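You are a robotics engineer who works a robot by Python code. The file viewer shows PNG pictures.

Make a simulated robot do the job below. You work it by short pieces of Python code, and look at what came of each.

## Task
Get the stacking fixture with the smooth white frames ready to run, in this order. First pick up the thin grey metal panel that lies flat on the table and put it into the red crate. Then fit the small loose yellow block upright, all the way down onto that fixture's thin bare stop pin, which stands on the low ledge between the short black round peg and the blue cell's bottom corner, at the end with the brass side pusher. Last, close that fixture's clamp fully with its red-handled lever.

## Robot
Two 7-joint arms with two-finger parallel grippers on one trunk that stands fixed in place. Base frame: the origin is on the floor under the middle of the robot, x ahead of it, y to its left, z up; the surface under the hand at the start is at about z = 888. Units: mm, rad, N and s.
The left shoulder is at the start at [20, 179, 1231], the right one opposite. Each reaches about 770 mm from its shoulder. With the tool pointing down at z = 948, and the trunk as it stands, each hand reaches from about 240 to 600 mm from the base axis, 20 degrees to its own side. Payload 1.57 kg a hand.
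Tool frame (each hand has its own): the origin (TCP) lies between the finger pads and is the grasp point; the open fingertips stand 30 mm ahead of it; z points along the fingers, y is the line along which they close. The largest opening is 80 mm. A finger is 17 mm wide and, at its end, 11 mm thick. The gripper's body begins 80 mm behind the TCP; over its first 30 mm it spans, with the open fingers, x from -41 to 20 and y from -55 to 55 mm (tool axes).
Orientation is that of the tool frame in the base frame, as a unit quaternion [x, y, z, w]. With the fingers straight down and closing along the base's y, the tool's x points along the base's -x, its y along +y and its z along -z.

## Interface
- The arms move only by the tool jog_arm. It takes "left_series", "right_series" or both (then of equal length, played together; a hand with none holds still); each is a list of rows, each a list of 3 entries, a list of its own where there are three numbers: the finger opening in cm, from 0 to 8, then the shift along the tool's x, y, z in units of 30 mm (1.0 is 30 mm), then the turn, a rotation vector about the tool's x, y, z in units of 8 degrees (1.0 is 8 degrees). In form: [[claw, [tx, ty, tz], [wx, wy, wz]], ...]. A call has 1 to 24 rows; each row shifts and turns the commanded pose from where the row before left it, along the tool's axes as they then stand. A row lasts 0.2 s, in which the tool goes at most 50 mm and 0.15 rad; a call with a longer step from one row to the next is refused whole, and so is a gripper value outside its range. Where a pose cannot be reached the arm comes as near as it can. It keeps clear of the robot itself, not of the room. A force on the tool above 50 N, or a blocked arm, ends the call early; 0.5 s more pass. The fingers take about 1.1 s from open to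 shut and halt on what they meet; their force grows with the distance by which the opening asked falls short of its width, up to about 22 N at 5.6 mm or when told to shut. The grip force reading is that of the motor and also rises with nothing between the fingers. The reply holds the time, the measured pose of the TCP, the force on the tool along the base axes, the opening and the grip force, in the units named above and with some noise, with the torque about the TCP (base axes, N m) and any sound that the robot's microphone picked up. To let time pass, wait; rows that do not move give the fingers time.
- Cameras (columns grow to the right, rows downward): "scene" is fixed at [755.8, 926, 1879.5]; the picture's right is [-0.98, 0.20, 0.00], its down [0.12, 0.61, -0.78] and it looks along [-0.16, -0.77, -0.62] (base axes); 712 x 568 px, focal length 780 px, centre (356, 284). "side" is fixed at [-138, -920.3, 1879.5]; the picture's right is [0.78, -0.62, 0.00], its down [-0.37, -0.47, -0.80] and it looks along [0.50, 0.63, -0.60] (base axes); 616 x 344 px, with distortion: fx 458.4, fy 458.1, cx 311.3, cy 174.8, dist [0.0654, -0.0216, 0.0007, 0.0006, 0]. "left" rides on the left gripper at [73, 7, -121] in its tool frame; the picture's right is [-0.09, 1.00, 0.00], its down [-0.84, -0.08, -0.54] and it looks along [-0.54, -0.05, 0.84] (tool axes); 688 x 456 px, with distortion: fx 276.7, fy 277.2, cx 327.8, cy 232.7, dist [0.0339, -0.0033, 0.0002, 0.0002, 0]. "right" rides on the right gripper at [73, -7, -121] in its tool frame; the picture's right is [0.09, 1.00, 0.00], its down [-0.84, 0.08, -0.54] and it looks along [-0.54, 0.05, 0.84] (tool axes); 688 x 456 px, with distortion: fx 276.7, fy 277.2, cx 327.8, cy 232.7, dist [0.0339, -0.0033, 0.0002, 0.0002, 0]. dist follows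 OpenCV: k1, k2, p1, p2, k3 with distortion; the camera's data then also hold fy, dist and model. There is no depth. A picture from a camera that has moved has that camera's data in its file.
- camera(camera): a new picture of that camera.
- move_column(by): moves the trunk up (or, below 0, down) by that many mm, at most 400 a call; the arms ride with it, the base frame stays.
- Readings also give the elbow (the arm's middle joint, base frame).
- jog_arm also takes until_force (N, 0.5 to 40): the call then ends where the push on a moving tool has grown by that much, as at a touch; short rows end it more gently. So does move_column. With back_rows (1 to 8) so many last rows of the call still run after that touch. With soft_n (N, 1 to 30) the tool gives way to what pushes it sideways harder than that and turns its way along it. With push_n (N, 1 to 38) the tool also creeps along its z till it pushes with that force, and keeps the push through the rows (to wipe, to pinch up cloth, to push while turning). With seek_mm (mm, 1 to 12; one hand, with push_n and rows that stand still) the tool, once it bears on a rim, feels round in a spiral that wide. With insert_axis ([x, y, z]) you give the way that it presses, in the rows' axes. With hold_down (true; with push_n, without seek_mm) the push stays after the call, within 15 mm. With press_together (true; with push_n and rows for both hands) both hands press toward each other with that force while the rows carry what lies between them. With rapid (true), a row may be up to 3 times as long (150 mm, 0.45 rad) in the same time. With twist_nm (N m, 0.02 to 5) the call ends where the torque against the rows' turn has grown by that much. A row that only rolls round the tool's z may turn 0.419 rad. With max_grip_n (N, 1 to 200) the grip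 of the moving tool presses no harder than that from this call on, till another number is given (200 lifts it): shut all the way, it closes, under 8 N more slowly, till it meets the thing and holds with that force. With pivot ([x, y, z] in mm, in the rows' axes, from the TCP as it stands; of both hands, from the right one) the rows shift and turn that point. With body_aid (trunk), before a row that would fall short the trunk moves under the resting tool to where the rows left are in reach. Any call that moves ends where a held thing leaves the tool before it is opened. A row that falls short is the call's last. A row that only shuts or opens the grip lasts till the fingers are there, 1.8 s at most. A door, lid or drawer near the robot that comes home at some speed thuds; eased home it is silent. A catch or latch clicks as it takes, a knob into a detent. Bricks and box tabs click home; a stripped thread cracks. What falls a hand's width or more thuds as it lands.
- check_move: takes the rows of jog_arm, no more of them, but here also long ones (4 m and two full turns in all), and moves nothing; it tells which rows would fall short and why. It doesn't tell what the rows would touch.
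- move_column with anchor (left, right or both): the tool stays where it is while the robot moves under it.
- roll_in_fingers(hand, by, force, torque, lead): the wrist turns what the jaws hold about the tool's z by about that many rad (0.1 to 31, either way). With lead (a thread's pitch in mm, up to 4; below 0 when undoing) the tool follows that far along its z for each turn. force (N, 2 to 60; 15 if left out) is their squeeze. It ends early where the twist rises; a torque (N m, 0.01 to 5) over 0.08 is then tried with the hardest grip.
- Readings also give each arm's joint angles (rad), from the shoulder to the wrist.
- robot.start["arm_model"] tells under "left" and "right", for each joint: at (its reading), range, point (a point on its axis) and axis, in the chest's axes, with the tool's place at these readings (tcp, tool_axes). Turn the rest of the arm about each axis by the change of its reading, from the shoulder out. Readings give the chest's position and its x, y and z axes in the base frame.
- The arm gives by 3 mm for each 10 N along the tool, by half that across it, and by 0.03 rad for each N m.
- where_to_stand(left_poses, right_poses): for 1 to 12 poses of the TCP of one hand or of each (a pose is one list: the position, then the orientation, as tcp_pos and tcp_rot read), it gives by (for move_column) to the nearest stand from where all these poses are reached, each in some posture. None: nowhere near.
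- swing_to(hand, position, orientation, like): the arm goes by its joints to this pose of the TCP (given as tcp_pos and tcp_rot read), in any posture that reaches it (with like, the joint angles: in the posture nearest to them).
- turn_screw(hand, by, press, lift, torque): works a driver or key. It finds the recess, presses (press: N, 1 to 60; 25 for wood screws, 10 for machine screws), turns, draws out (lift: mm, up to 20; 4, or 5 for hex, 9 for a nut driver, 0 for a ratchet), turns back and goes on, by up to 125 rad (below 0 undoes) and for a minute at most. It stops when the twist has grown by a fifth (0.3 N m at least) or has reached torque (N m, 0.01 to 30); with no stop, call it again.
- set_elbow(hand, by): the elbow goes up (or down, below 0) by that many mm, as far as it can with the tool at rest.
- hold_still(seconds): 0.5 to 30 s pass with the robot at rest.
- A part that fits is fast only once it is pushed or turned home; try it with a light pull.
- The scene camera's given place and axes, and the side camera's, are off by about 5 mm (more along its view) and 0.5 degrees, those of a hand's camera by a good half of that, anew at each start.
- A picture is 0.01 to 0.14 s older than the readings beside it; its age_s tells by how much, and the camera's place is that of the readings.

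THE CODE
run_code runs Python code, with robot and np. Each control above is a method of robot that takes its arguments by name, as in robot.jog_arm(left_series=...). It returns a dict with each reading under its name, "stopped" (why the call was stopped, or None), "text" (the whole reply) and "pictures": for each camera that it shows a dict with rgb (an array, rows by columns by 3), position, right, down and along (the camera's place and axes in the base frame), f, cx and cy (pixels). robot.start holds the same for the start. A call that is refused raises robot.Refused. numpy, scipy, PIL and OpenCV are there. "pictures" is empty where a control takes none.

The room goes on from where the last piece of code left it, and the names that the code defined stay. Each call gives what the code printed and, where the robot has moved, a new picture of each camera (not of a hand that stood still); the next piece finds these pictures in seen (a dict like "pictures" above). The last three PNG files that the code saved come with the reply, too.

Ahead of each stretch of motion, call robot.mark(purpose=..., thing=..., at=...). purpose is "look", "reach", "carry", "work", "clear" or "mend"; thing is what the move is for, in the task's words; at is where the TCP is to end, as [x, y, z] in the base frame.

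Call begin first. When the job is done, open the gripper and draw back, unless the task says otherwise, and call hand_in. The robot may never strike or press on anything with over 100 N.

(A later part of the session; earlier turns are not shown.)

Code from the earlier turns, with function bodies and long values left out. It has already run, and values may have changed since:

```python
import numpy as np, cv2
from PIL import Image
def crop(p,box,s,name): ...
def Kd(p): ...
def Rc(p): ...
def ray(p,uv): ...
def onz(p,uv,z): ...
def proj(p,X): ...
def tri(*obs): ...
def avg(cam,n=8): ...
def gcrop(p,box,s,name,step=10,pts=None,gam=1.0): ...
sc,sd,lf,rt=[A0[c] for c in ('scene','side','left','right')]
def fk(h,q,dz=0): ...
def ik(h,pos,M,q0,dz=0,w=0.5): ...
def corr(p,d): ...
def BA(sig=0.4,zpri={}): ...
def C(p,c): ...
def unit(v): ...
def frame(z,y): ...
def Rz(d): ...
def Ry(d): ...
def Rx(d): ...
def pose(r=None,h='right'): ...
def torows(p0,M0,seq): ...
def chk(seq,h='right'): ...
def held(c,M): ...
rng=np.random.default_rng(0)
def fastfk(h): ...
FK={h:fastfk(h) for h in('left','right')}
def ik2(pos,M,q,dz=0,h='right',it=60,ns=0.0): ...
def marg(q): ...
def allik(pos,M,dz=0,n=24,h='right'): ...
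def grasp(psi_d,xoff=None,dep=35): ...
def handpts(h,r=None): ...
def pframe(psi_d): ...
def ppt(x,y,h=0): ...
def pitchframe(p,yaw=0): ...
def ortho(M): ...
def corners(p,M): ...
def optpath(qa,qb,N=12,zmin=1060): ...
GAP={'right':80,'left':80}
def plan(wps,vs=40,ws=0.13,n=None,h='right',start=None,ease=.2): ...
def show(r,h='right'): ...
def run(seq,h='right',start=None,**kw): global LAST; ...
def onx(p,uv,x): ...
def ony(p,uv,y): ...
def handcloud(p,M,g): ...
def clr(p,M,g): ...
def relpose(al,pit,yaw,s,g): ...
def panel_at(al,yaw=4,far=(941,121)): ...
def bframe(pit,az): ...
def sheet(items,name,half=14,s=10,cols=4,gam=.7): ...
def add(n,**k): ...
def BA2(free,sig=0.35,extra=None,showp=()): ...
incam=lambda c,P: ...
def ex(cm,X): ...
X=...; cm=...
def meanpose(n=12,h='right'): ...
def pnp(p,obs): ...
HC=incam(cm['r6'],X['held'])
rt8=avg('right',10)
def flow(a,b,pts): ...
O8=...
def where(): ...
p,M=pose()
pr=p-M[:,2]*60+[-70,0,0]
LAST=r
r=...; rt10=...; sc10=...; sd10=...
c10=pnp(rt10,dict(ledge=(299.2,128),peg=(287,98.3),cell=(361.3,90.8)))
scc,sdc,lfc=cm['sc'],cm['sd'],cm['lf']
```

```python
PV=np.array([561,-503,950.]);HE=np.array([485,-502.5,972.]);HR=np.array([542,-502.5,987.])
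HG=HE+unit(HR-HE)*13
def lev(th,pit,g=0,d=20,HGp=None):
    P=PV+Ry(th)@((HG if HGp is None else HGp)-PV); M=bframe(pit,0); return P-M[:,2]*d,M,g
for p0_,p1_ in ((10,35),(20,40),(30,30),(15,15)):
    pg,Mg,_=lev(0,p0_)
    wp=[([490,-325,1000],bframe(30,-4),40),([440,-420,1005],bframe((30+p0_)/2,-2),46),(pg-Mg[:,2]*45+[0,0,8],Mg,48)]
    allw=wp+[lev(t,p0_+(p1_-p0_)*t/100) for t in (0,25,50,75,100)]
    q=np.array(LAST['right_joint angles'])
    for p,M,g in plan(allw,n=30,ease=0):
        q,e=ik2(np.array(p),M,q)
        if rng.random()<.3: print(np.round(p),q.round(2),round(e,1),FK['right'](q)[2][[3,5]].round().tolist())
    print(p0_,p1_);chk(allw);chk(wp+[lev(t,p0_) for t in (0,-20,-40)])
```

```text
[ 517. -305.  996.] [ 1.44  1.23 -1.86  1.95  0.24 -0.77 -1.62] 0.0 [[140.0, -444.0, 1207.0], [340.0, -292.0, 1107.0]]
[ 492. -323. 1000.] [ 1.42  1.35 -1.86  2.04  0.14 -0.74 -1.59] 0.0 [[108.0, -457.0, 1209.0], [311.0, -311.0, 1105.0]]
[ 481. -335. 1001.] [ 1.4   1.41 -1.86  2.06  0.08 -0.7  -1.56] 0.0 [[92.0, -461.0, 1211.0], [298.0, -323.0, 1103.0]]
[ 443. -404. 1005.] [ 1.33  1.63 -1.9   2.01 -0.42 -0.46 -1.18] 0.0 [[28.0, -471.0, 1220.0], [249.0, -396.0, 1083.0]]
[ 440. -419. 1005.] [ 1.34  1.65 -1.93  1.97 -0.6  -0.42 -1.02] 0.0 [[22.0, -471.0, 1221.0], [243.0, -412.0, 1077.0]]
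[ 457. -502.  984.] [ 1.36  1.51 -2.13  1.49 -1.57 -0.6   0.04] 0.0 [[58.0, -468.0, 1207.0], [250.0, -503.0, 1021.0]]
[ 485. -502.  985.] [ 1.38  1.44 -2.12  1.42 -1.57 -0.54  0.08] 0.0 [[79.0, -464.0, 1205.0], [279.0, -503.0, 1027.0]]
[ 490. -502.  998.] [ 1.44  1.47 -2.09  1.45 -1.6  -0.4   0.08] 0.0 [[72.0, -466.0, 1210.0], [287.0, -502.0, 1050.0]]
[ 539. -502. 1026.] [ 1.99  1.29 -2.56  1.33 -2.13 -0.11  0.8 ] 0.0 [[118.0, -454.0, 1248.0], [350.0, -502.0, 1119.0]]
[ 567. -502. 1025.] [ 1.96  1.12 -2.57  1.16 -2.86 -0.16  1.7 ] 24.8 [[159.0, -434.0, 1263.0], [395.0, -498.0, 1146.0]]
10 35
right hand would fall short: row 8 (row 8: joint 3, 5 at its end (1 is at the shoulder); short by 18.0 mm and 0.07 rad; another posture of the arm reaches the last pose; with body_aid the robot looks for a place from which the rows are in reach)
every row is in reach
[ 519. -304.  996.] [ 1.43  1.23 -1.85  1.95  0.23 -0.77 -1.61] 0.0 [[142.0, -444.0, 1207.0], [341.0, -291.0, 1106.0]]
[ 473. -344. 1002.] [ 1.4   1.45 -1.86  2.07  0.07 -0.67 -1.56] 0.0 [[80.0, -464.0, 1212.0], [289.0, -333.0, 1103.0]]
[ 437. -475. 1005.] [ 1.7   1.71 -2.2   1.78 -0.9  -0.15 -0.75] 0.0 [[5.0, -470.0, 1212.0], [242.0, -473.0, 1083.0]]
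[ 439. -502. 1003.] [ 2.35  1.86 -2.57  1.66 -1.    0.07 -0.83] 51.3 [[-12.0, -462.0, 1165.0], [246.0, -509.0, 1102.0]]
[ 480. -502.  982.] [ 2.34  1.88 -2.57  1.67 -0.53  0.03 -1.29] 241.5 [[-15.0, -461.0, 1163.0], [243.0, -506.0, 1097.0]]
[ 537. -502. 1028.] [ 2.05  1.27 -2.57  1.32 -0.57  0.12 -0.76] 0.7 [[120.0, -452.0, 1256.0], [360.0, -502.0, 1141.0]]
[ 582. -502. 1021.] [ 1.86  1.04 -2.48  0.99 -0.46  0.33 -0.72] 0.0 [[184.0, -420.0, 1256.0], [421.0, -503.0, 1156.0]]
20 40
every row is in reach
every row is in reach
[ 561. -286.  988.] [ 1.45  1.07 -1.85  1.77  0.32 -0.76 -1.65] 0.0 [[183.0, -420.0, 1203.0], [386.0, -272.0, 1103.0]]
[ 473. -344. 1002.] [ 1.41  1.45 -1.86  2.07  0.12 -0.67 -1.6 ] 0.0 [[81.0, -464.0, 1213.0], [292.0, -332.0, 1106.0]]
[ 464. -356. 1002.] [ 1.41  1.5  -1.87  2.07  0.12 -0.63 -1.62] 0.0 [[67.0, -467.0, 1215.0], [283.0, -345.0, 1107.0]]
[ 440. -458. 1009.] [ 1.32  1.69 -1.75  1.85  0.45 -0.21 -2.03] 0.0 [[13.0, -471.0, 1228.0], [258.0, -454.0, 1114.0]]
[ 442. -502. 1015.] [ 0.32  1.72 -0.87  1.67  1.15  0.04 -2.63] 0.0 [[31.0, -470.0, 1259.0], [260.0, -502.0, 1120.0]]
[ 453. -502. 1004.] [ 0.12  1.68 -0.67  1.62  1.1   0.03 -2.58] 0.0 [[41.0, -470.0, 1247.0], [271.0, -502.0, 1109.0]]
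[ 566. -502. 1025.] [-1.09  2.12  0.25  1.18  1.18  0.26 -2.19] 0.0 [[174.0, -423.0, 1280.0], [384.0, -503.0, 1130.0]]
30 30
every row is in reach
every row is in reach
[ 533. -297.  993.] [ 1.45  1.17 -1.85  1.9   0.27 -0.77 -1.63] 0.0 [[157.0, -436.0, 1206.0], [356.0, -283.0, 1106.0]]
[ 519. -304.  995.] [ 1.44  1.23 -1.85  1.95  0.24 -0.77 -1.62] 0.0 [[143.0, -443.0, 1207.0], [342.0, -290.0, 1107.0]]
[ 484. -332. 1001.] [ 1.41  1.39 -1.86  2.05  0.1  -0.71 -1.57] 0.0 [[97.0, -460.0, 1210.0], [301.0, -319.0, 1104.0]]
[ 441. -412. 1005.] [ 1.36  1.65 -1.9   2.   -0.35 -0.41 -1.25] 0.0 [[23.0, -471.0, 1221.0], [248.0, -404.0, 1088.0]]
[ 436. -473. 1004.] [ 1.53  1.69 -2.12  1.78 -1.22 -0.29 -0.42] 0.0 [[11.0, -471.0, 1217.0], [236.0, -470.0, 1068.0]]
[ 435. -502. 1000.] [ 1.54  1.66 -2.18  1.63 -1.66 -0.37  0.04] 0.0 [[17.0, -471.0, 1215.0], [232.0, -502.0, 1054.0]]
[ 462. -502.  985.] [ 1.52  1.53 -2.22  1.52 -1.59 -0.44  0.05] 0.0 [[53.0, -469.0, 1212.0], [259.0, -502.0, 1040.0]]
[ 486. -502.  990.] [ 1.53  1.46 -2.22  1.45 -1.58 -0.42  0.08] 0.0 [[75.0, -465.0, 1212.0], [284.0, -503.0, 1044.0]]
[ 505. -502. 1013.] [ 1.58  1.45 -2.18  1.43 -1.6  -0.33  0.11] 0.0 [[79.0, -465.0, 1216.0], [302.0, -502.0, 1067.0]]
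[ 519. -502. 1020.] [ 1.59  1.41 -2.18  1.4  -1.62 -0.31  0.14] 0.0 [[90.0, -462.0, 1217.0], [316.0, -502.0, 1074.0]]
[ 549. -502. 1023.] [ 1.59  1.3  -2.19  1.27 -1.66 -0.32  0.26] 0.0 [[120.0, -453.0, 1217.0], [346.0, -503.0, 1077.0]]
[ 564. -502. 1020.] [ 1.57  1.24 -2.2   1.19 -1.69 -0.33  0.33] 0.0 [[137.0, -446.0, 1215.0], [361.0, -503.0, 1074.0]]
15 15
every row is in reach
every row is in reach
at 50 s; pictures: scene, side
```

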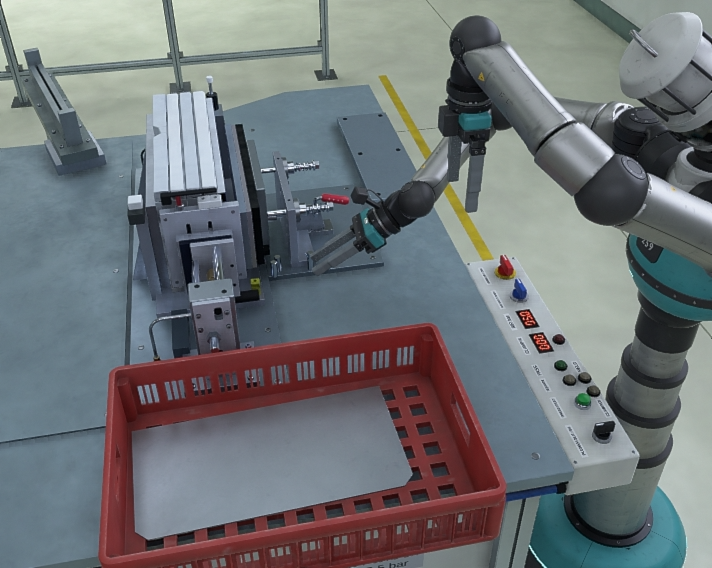

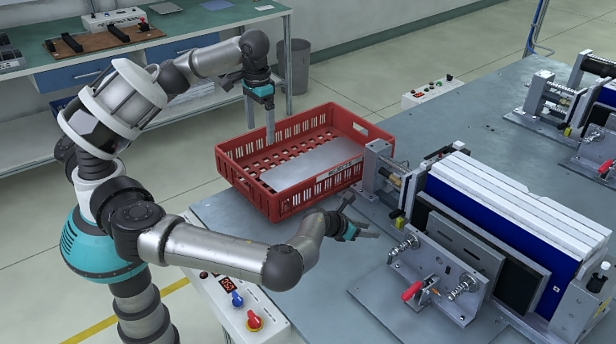

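```python
pg,Mg,_=lev(0,6)
wp=[([495,-325,998],bframe(26,-4),38),([440,-425,998],bframe(13,-2),44),(pg-Mg[:,2]*42+[0,0,3],Mg,44)]
seq=plan(wp,vs=26,ws=.1)
a=chk(seq+[lev(t,6+.1*t) for t in (0,25,50,75,100)])
if 'every row' in a['text']:
    robot.mark(purpose='reach',thing='red-handled lever',at=pg.tolist())
    r=run(seq)
    rt11=avg('right',10);r11=C(rt11,'right')
    print(proj(r11,[PV,HE,HR,X['h1'],X['h2']]))
    gcrop(rt11,(260,70,440,230),7,'a.png',10,gam=.7)
```

```text
every row is in reach
t 53.5 stop None pos [ 434.3 -504.3  984. ] z [ 0.994  0.003 -0.11 ] y [ 0.003 -1.    -0.   ] F [-0.6, 0.4, -1.0] T [0.0, 0.03, -0.02] gap 43.7 0.1 q [1.056, 1.545, -1.888, 1.52, -1.599, -0.724, 0.044] elb [47.9, -471.9, 1204.5] chest [-0.3, 0.7, 1229.5]
err [-1.6 -1.8 -0.8] [0.01 0.32 0.16]
[[323.306 171.309]
 [322.798 192.908]
 [326.099 140.33 ]
 [232.087  28.319]
 [426.538  51.964]]
at 53 s; pictures: scene, right, side, a.png
```

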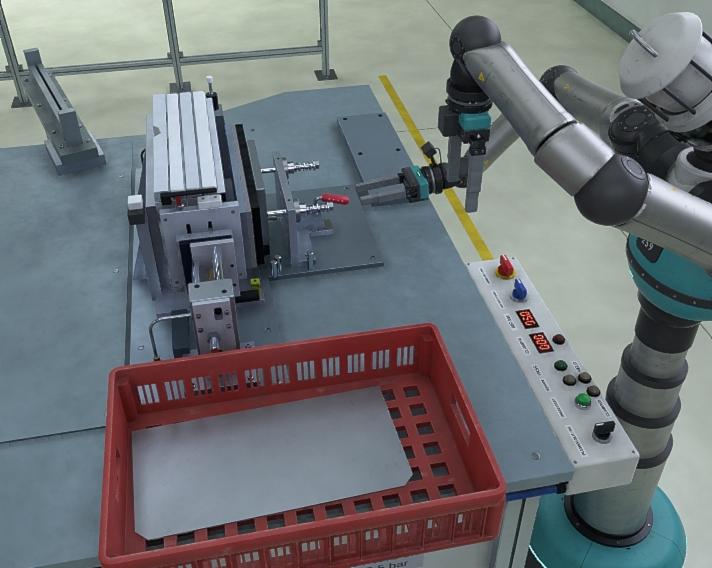

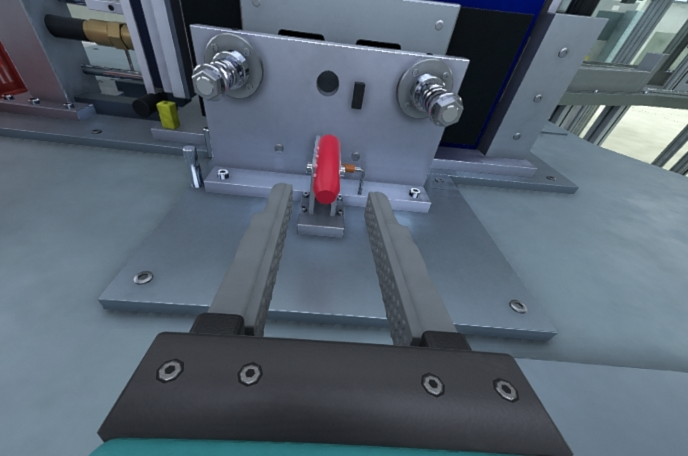

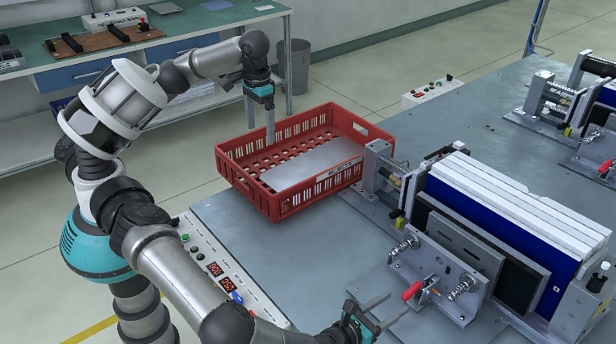

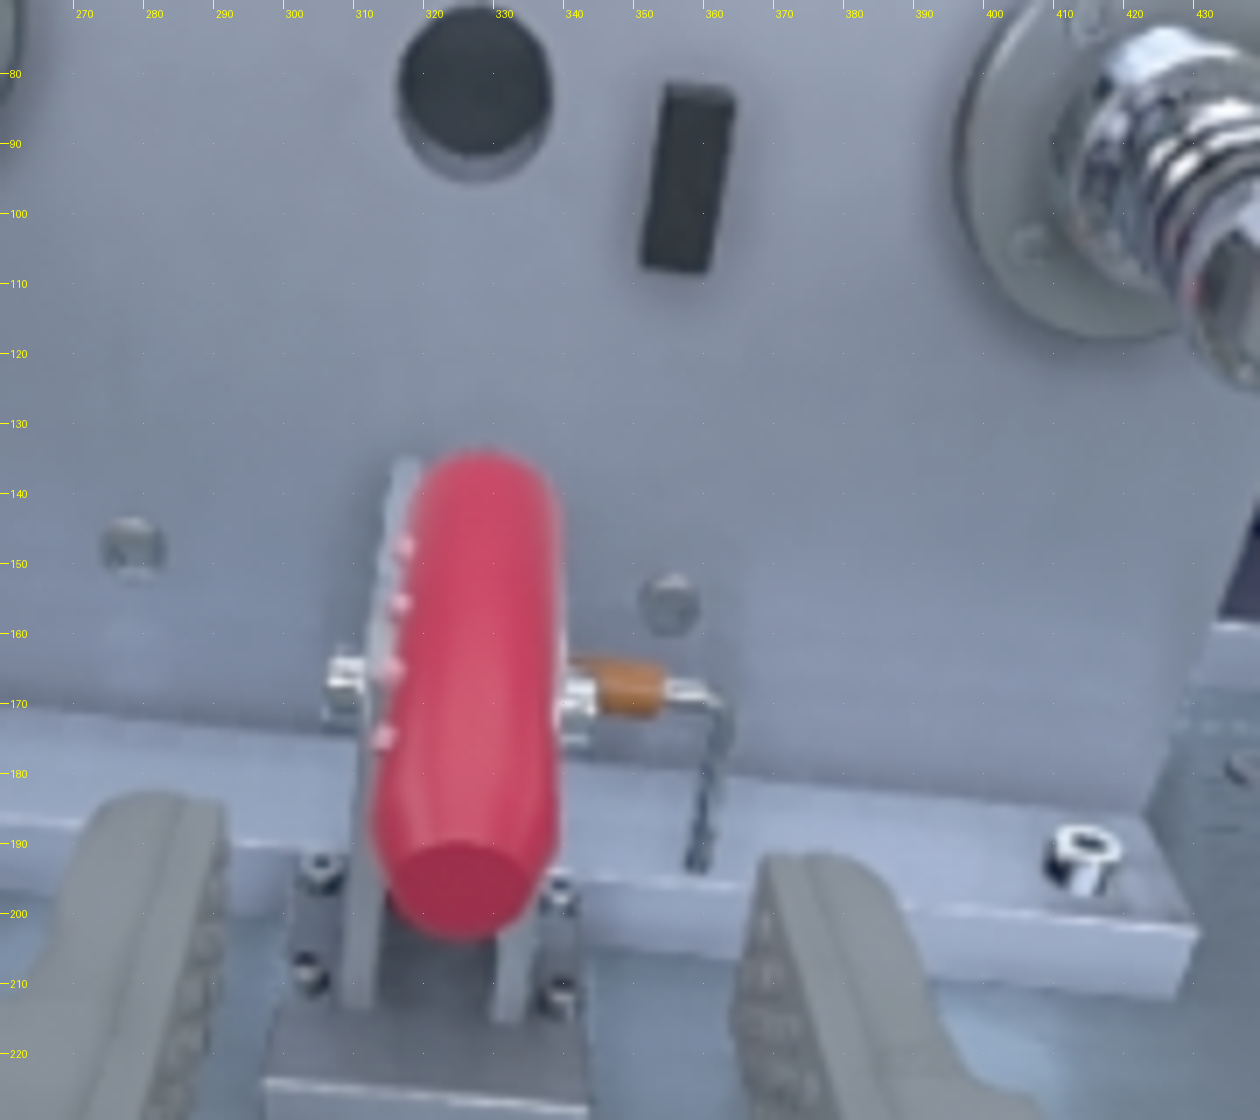

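```python
nm=['cscrew','cscrew2','ccorner','bscrew','ledge','h1','h2','bolt1']
uv=proj(r11,[X[n] for n in nm]);print(dict(zip(nm,uv.round(1).tolist())))
sheet([(rt11,a) for a in uv]+[(rt11,(310,168)),(rt11,(342,170)),(rt11,(325,195))],'a.png',half=16,s=10)
gcrop(rt10,(540,190,688,350),7,'b.png',10,gam=.7)
```

```text
{'cscrew': [139.9, 275.9], 'cscrew2': [514.7, 302.7], 'ccorner': [94.6, 298.4], 'bscrew': [94.5, 130.9], 'ledge': [148.5, 128.2], 'h1': [232.1, 28.3], 'h2': [426.5, 52.0], 'bolt1': [65.9, 103.3]}
at 53 s; pictures: a.png, b.png
```

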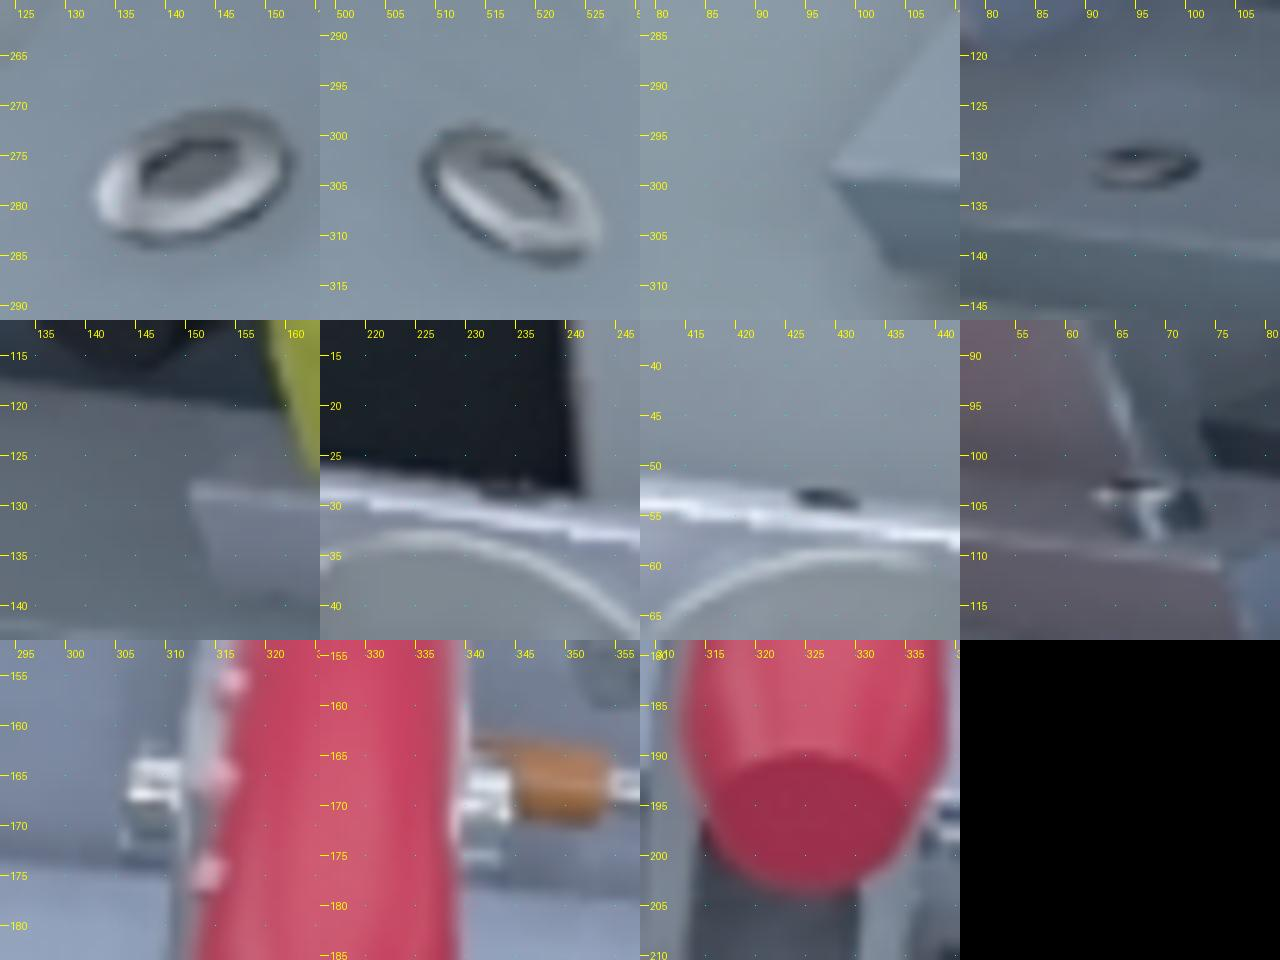

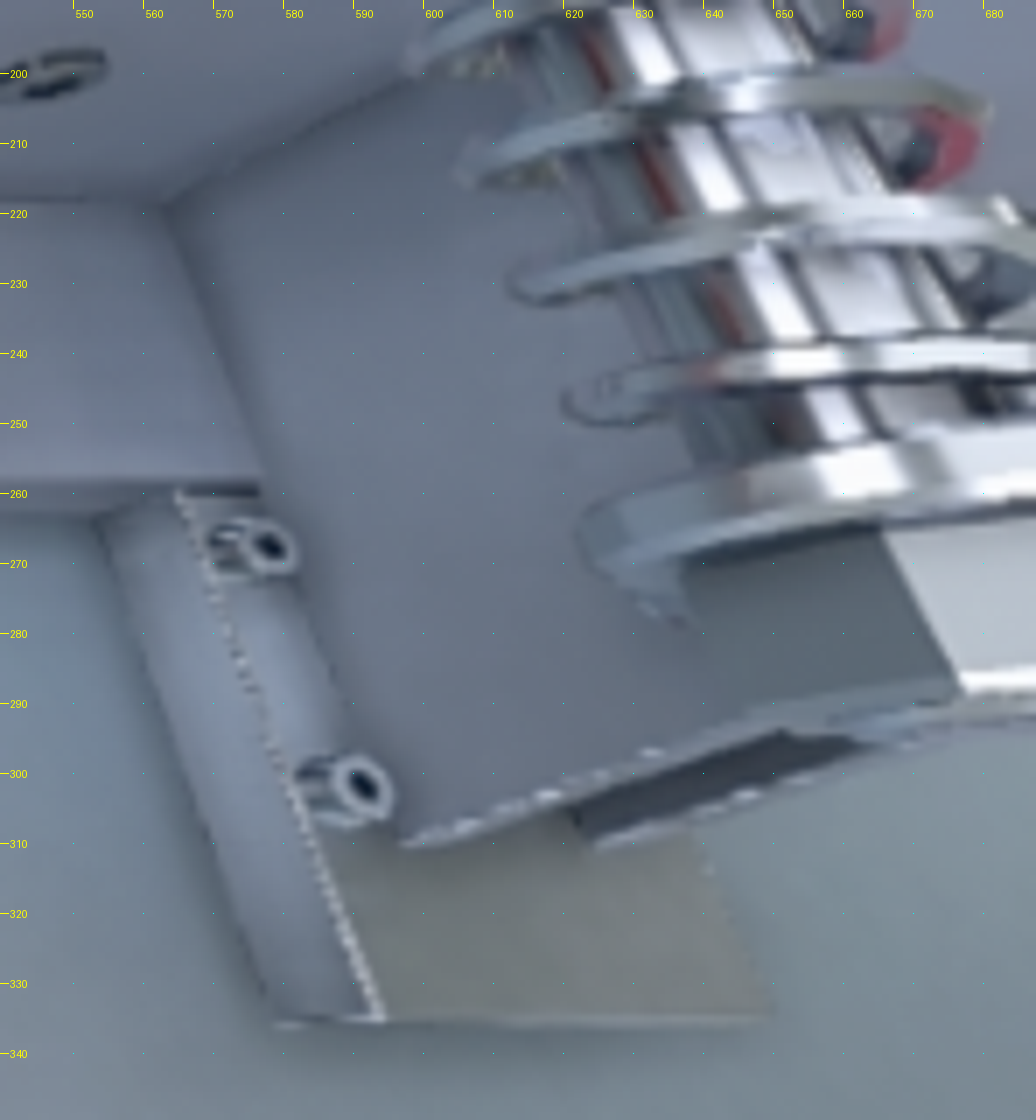

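```python
c11=pnp(rt11,dict(cscrew=(142.8,276.8),cscrew2=(517.6,305.3),ccorner=(97.5,298.6),bscrew=(96.1,131),ledge=(150.4,128.3),h1=(234.5,28.4),h2=(428,53.3),bolt1=(67,103)))
pl_=tri((c11,(306.3,167.7)),(lfc,(96.3,230)));pr_=tri((c11,(344,171.3)),(sdc,(426.9,291.8)));print(pl_,pr_)
print('end',tri((c11,(325.2,196.8)),(scc,(348.3,200.3))),ony(c11,(325.2,196.8),-502.5))
print('dia',27*np.linalg.norm(c11['position']-[494,-502,973])/277)
print(c11['position']-r11['position'])
```

```text
[-0.4 -0.1 -0.5 -0.9 -0.3  0.6 -0.1 -0.1 -0.3  0.   0.2  0.6  1.1 -0.2
  0.5  0.1] [-1.918 -0.988  0.081 -0.029  0.008 -0.149]
(array([ 557.1, -485.7,  956.1]), [[1.0, -1.4], [0.7, -0.6]]) (array([ 557.5, -519.2,  955.3]), [[-0.8, -0.9], [0.1, 0.5]])
end (array([ 483.7, -502.3,  970.6]), [[-0.1, 0.1], [-0.0, -0.0]]) [ 487.779 -502.5    968.172]
dia 19.445825241856344
[0.661 1.984 0.538]
at 53 s; pictures: none, as the robot has not moved
```

```python
PV=np.array([557.5,-502.4,955.]);HE=np.array([484,-502.4,970.5]);HR=np.array([542,-502.4,987.])
HG=HE+unit(HR-HE)*13
p,M=pose();ptrue=p+[.7,2,.5]
pg,Mg,_=lev(0,6,d=20)
seq=plan([(pg,Mg,32)],start=(ptrue,M),vs=12,ease=.3)
robot.mark(purpose='reach',thing='red-handled lever',at=pg.tolist())
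r=run(seq,start=(ptrue,M))
r=robot.jog_arm(right_series=[[0,[0,0,0],[0,0,0]]]);LAST=r;show(r);GAP['right']=0
robot.mark(purpose='work',thing='red-handled lever',at=lev(90,15)[0].tolist())
seq=[lev(t,6+.1*t) for t in (2,5,9,13,17,20)]
r=run(seq,start=(pg,Mg),until_force=14)
def snap():
    global rtN,scN,sdN,lfN
    rtN=avg('right',4);scN=avg('scene',6);sdN=avg('side',6);lfN=avg('left',4)
    gcrop(scN,(225,140,385,280),7,'a.png',10,gam=.7)
    gcrop(sdN,(370,190,560,344),6,'b.png',10,gam=.7)
    gcrop(lfN,(0,170,200,380),5,'c.png',10,gam=.7)
snap()
```

```text
t 54.9 stop None pos [ 479.3 -503.7  974.4] z [ 0.995  0.002 -0.103] y [ 0.001 -1.    -0.004] F [0.6, 0.0, 0.0] T [0.02, 0.0, 0.01] gap 32.1 0.2 q [1.169, 1.4, -1.988, 1.363, -1.562, -0.709, 0.084] elb [83.5, -461.3, 1188.6] chest [-1.1, 1.6, 1228.7]
err [ 2.7 -1.3 -1.7] [ 0.25 -0.09  0.07]
t 55.7 stop None pos [ 479.1 -501.1  976.2] z [ 0.995  0.002 -0.103] y [ 0.001 -1.    -0.004] F [0.2, 3.1, 0.5] T [0.05, 0.02, 0.34] gap 19.3 22.1 q [1.168, 1.401, -1.986, 1.367, -1.564, -0.709, 0.084] elb [83.5, -461.3, 1188.6] chest [-1.0, 2.0, 1228.7]
t 57.4 stop None pos [ 485.9 -502.3  994.4] z [ 0.99   0.    -0.142] y [-0.    -1.    -0.006] F [-1.5, 3.2, -2.7] T [0.08, 0.06, -0.03] gap 19.3 22.2 q [1.23, 1.447, -1.944, 1.421, -1.578, -0.569, 0.068] elb [72.9, -467.5, 1197.6] chest [-0.9, 1.7, 1228.7]
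err [-1.   0.1 -2.2] [ 0.32  0.19 -0.02]
at 57 s; pictures: scene, right, side, a.png, b.png, c.png
```

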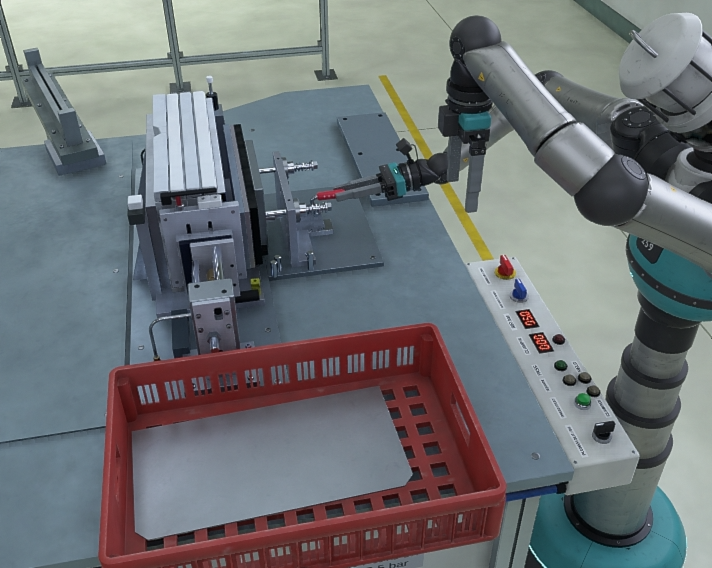

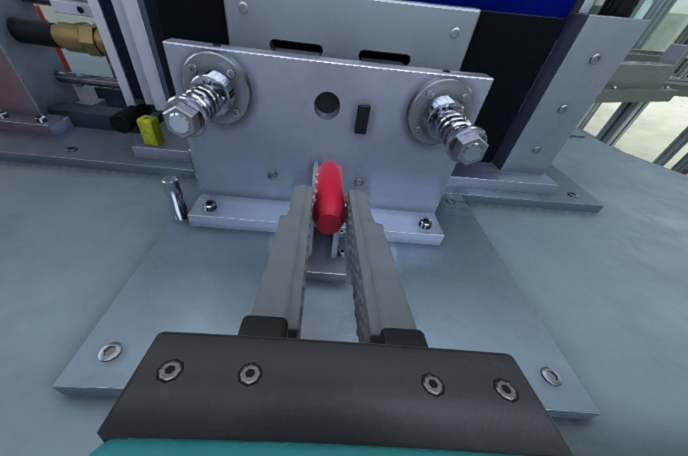

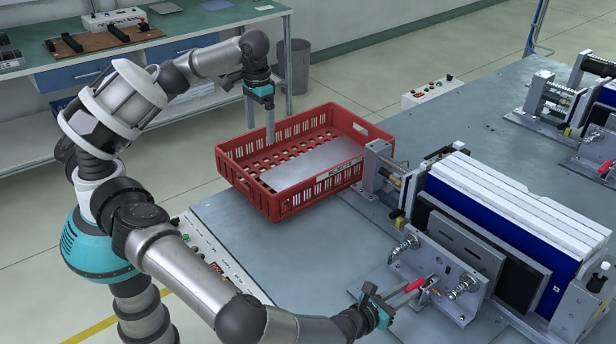

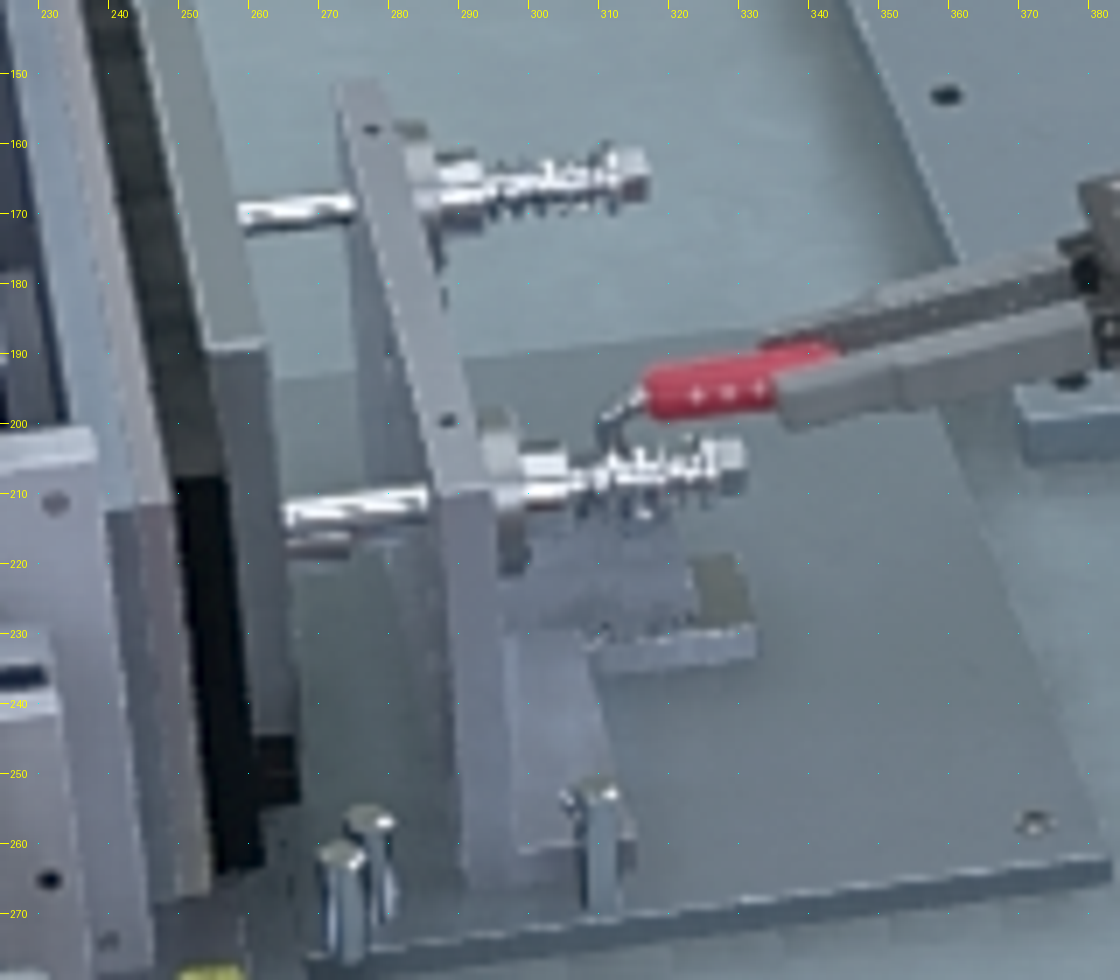

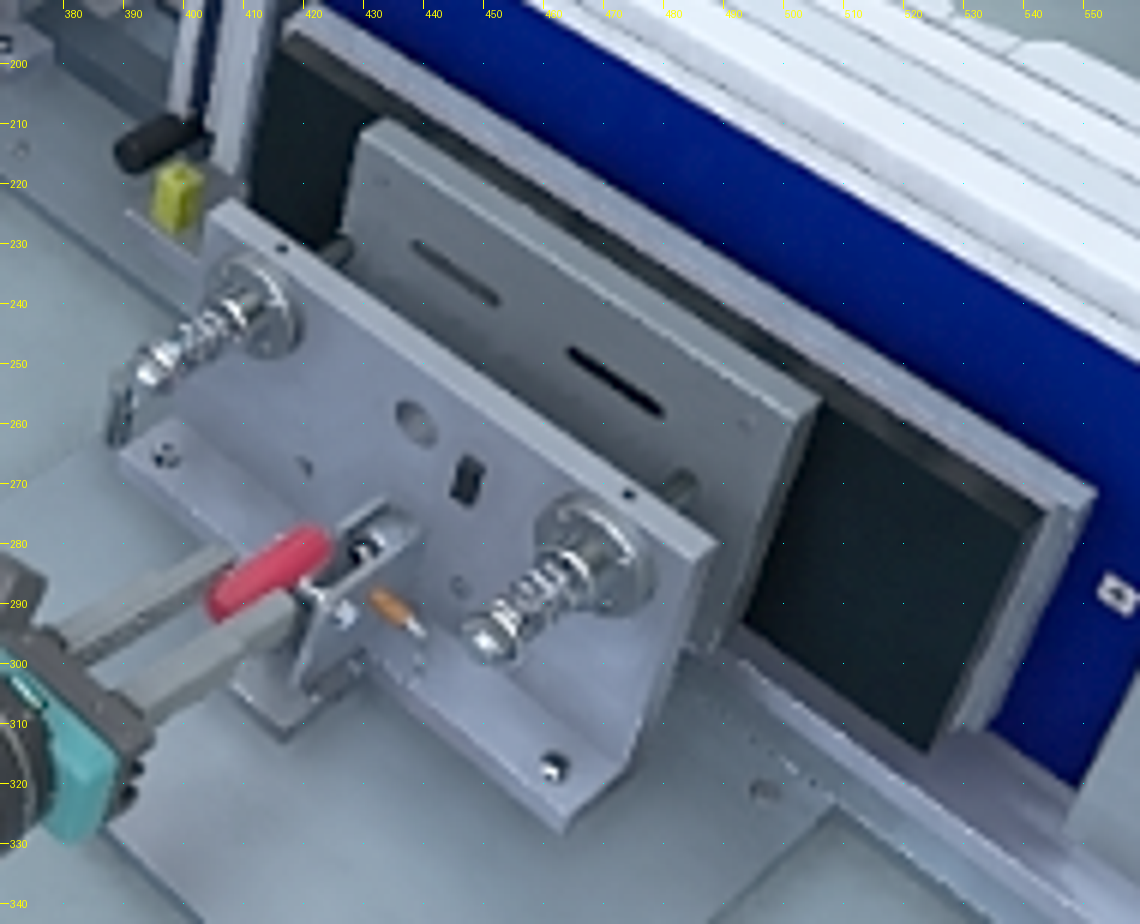

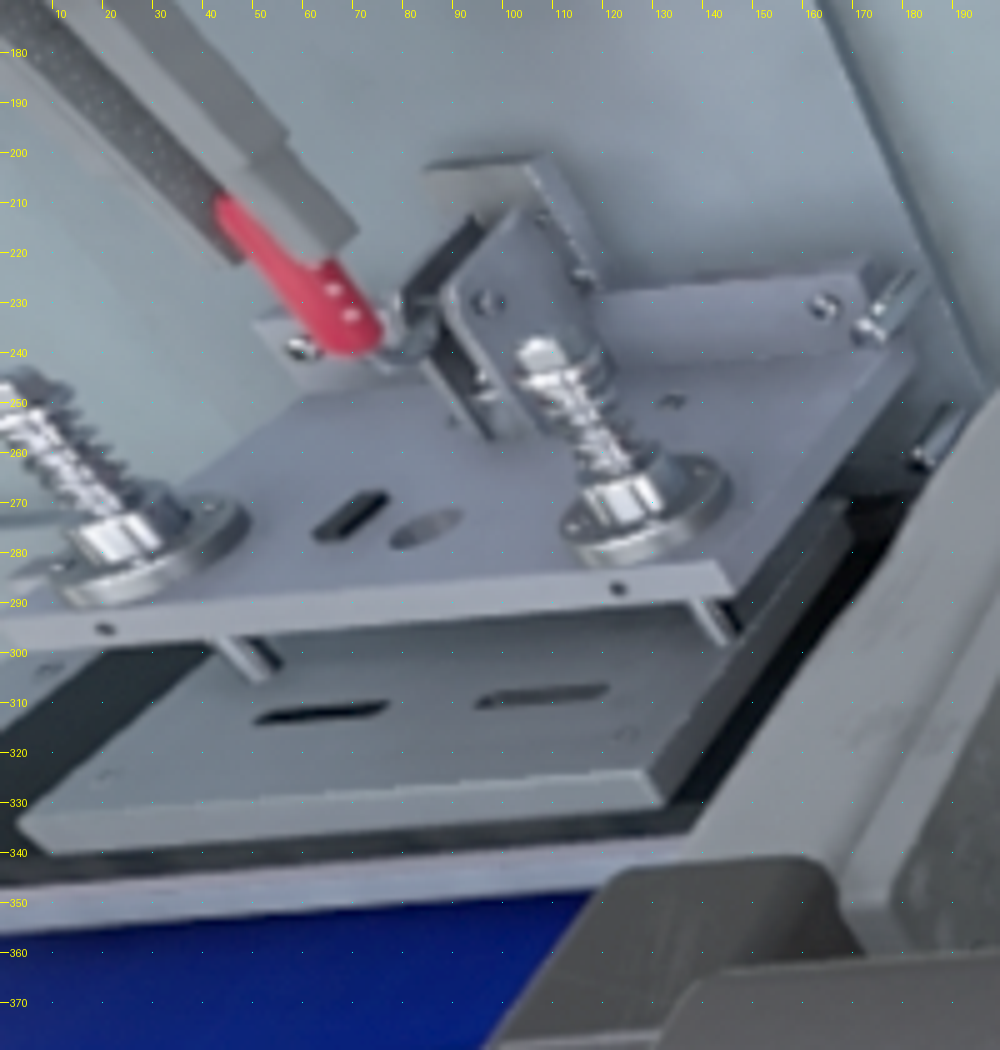

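```python
def lev2(t,dy=1.2):
    p,M,g=lev(t,6+.1*t); return p+[0,dy,0],M,g
seq=[lev2(t) for t in np.arange(24,85,4)]
r=run(seq,start=lev2(20,0)[:2],until_force=18);print(r['text'][-200:])
snap()
```

```text
t 60.9 stop None pos [ 546.9 -502.6 1029.1] z [ 0.973  0.005 -0.23 ] y [ 0.004 -1.    -0.005] F [-11.8, 3.3, 8.7] T [-0.05, -0.13, 0.11] gap 19.3 21.7 q [1.374, 1.335, -1.883, 1.274, -1.777, -0.272, 0.291] elb [110.1, -459.0, 1199.8] chest [-1.3, 0.2, 1229.9]
err [-3.8 -1.4  6.5] [ 0.27 -1.08  0.21]
n about the tool's z of: [2.793, -4.014]
trunk travel left (down, up): [-283.0, 287.0]
chest position: [-1.3, 0.2, 1229.9]
chest axes: [[1.0, 0.0, 0.0019], [0.0, 1.0, -0.0009], [-0.0019, 0.0009, 1.0]]
at 61 s; pictures: scene, right, side, a.png, b.png, c.png
```

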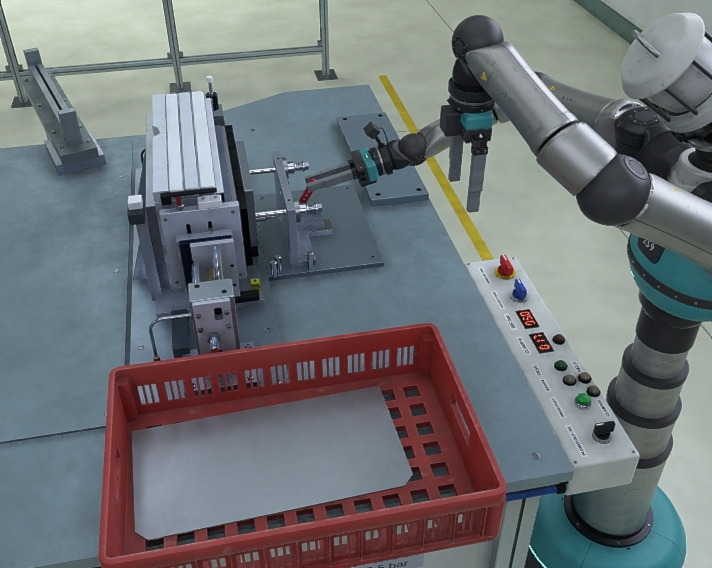

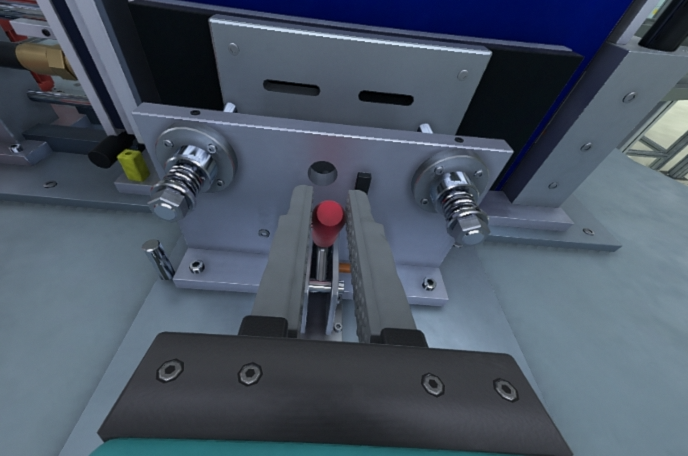

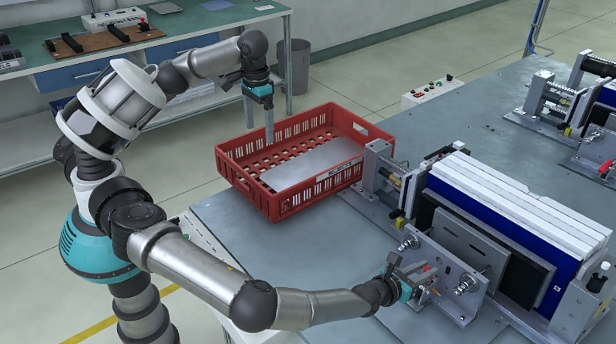

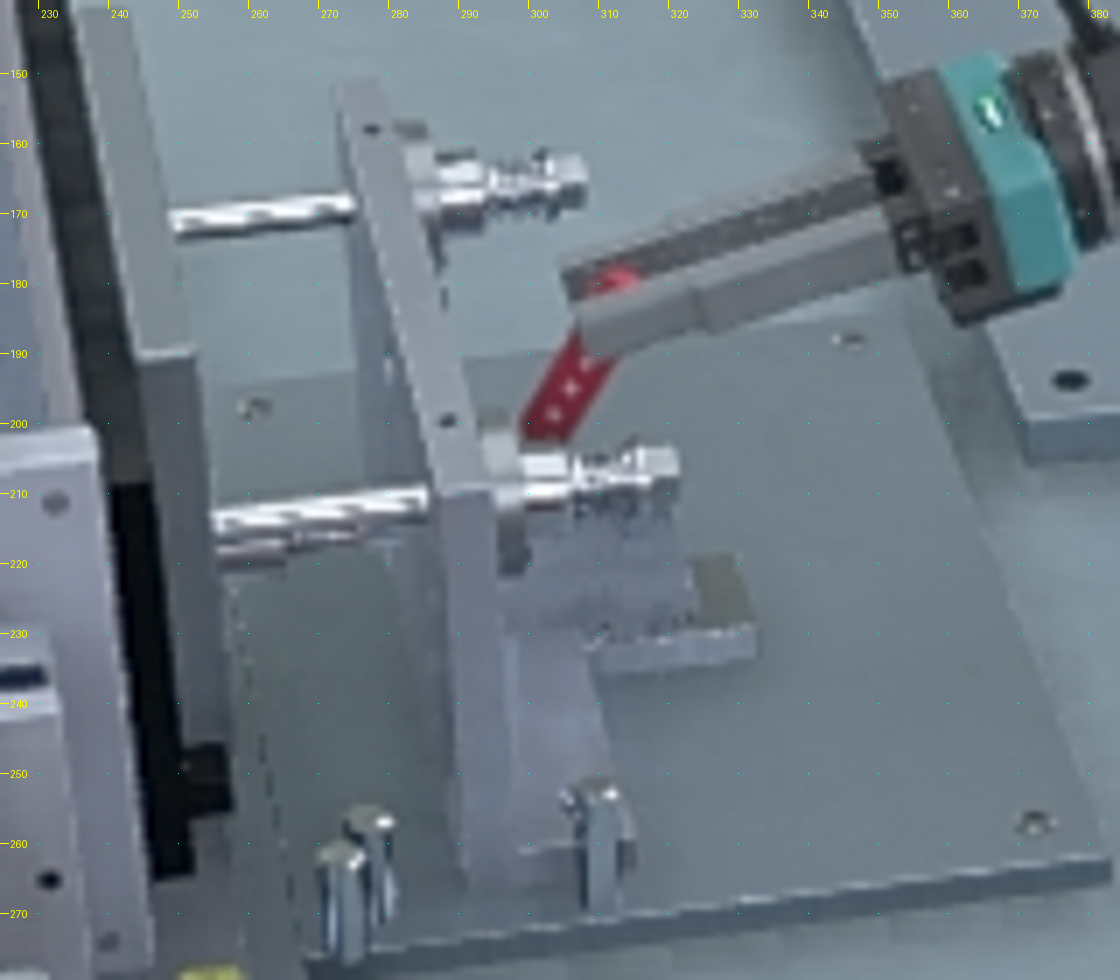

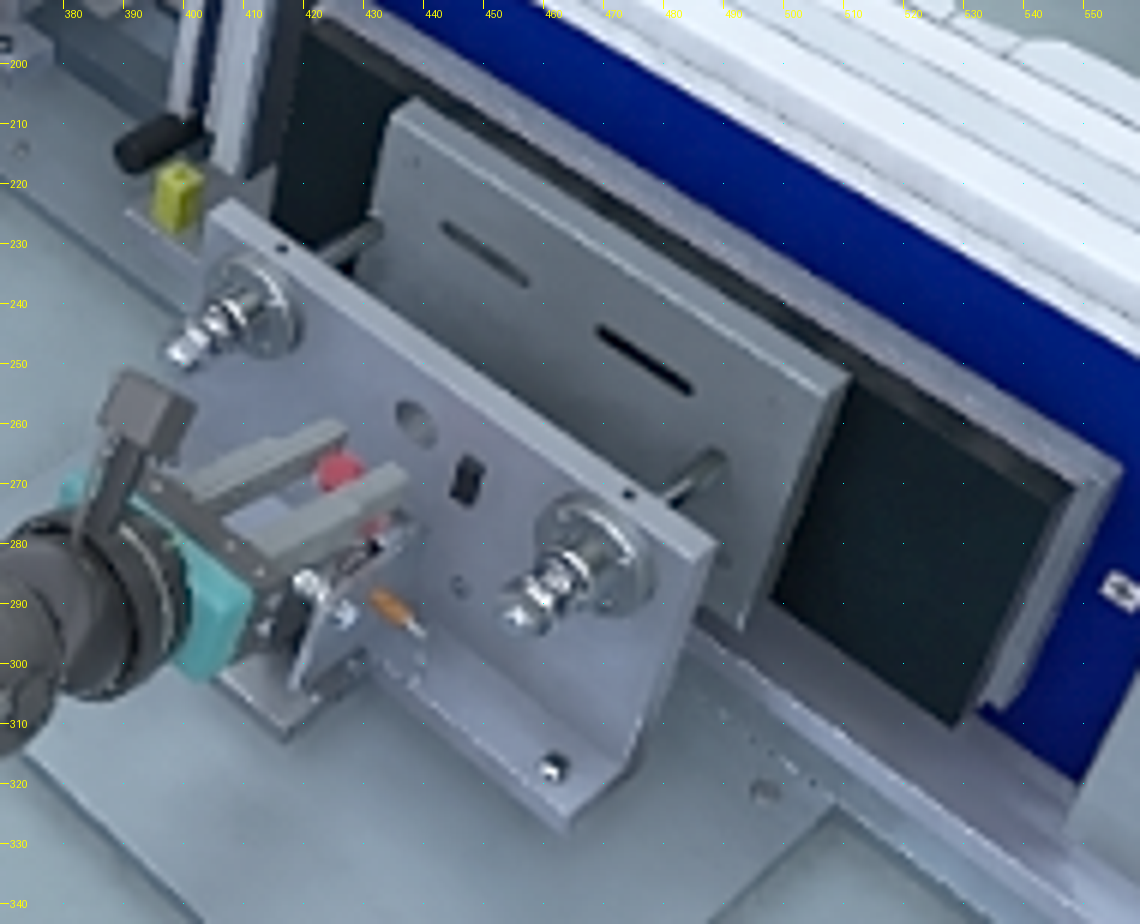

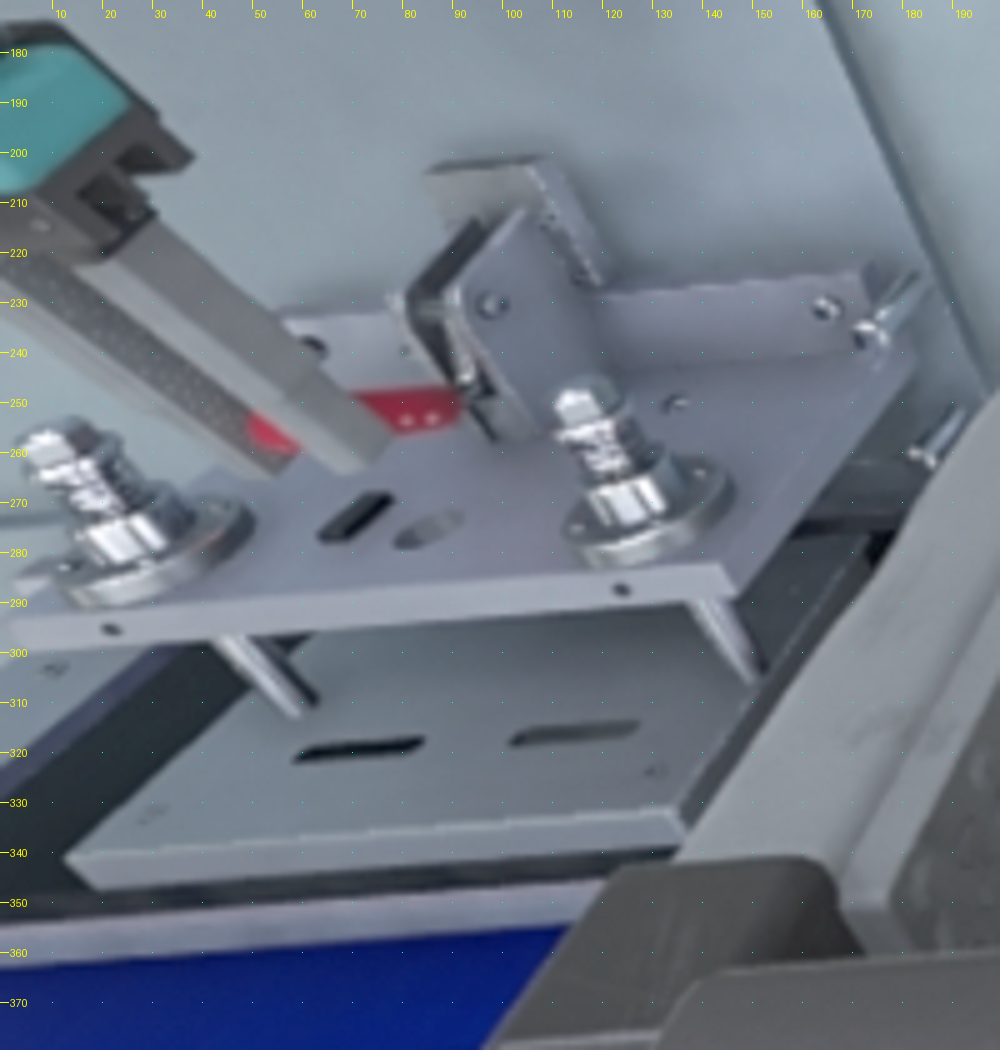

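```python
e=tri((scc,(313,179.3)),(sdc,(426,267.3)),(C(rtN,'right'),(330,211)));print(e)
a=np.degrees(np.arctan2(e[0][2]-PV[2],-(e[0][0]-PV[0])));print(a,np.linalg.norm(e[0]-PV),np.linalg.norm(HE-PV),np.degrees(np.arctan2(HE[2]-PV[2],-(HE[0]-PV[0]))))
d1=[ony(scc,uv,-493) for uv in [(328.8,198.4),(333.2,199.1),(337.6,199.8),(342,200.5)]];d2=[ony(scc,uv,-493) for uv in [(303.6,198.6),(306,195),(308.5,191.4)]]
print(np.round(d1,1),np.round(d2,1))
z1=np.array([complex(p[0],p[2]) for p in d1[:3]+[HE]]);z2=np.array([complex(p[0],p[2]) for p in d2+[e[0]]])
w=np.sum((z2-z2.mean())*np.conj(z1-z1.mean()));w/=abs(w);print(np.degrees(np.angle(w)),(z2.mean()-w*z1.mean())/(1-w))
def disp(p,name):
    im=Image.fromarray(p['rgb']).crop((490,270,630,450)).resize((980,1260),Image.BICUBIC).rotate(-118,expand=True,resample=Image.BICUBIC);im.save(name)
disp(scN,'a.png')
gcrop(rtN,(270,160,400,340),6,'b.png',10,gam=.7)
```

```text
(array([ 557.9, -502.9, 1031.4]), [[0.6, 0.4], [0.4, 0.1], [-0.2, -1.7]])
90.2999751623039 76.40268319895587 75.11657606680433 11.908300061317567
[[ 528.2 -493.   986.9]
 [ 518.6 -493.   983.8]
 [ 509.  -493.   980.8]
 [ 499.4 -493.   977.7]] [[ 582.8 -493.   993.7]
 [ 577.2 -493.  1001.9]
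 [ 571.5 -493.  1010.1]]
-77.1388810136403 (559.1793895674166+955.7713991683042j)
at 61 s; pictures: a.png, b.png
```

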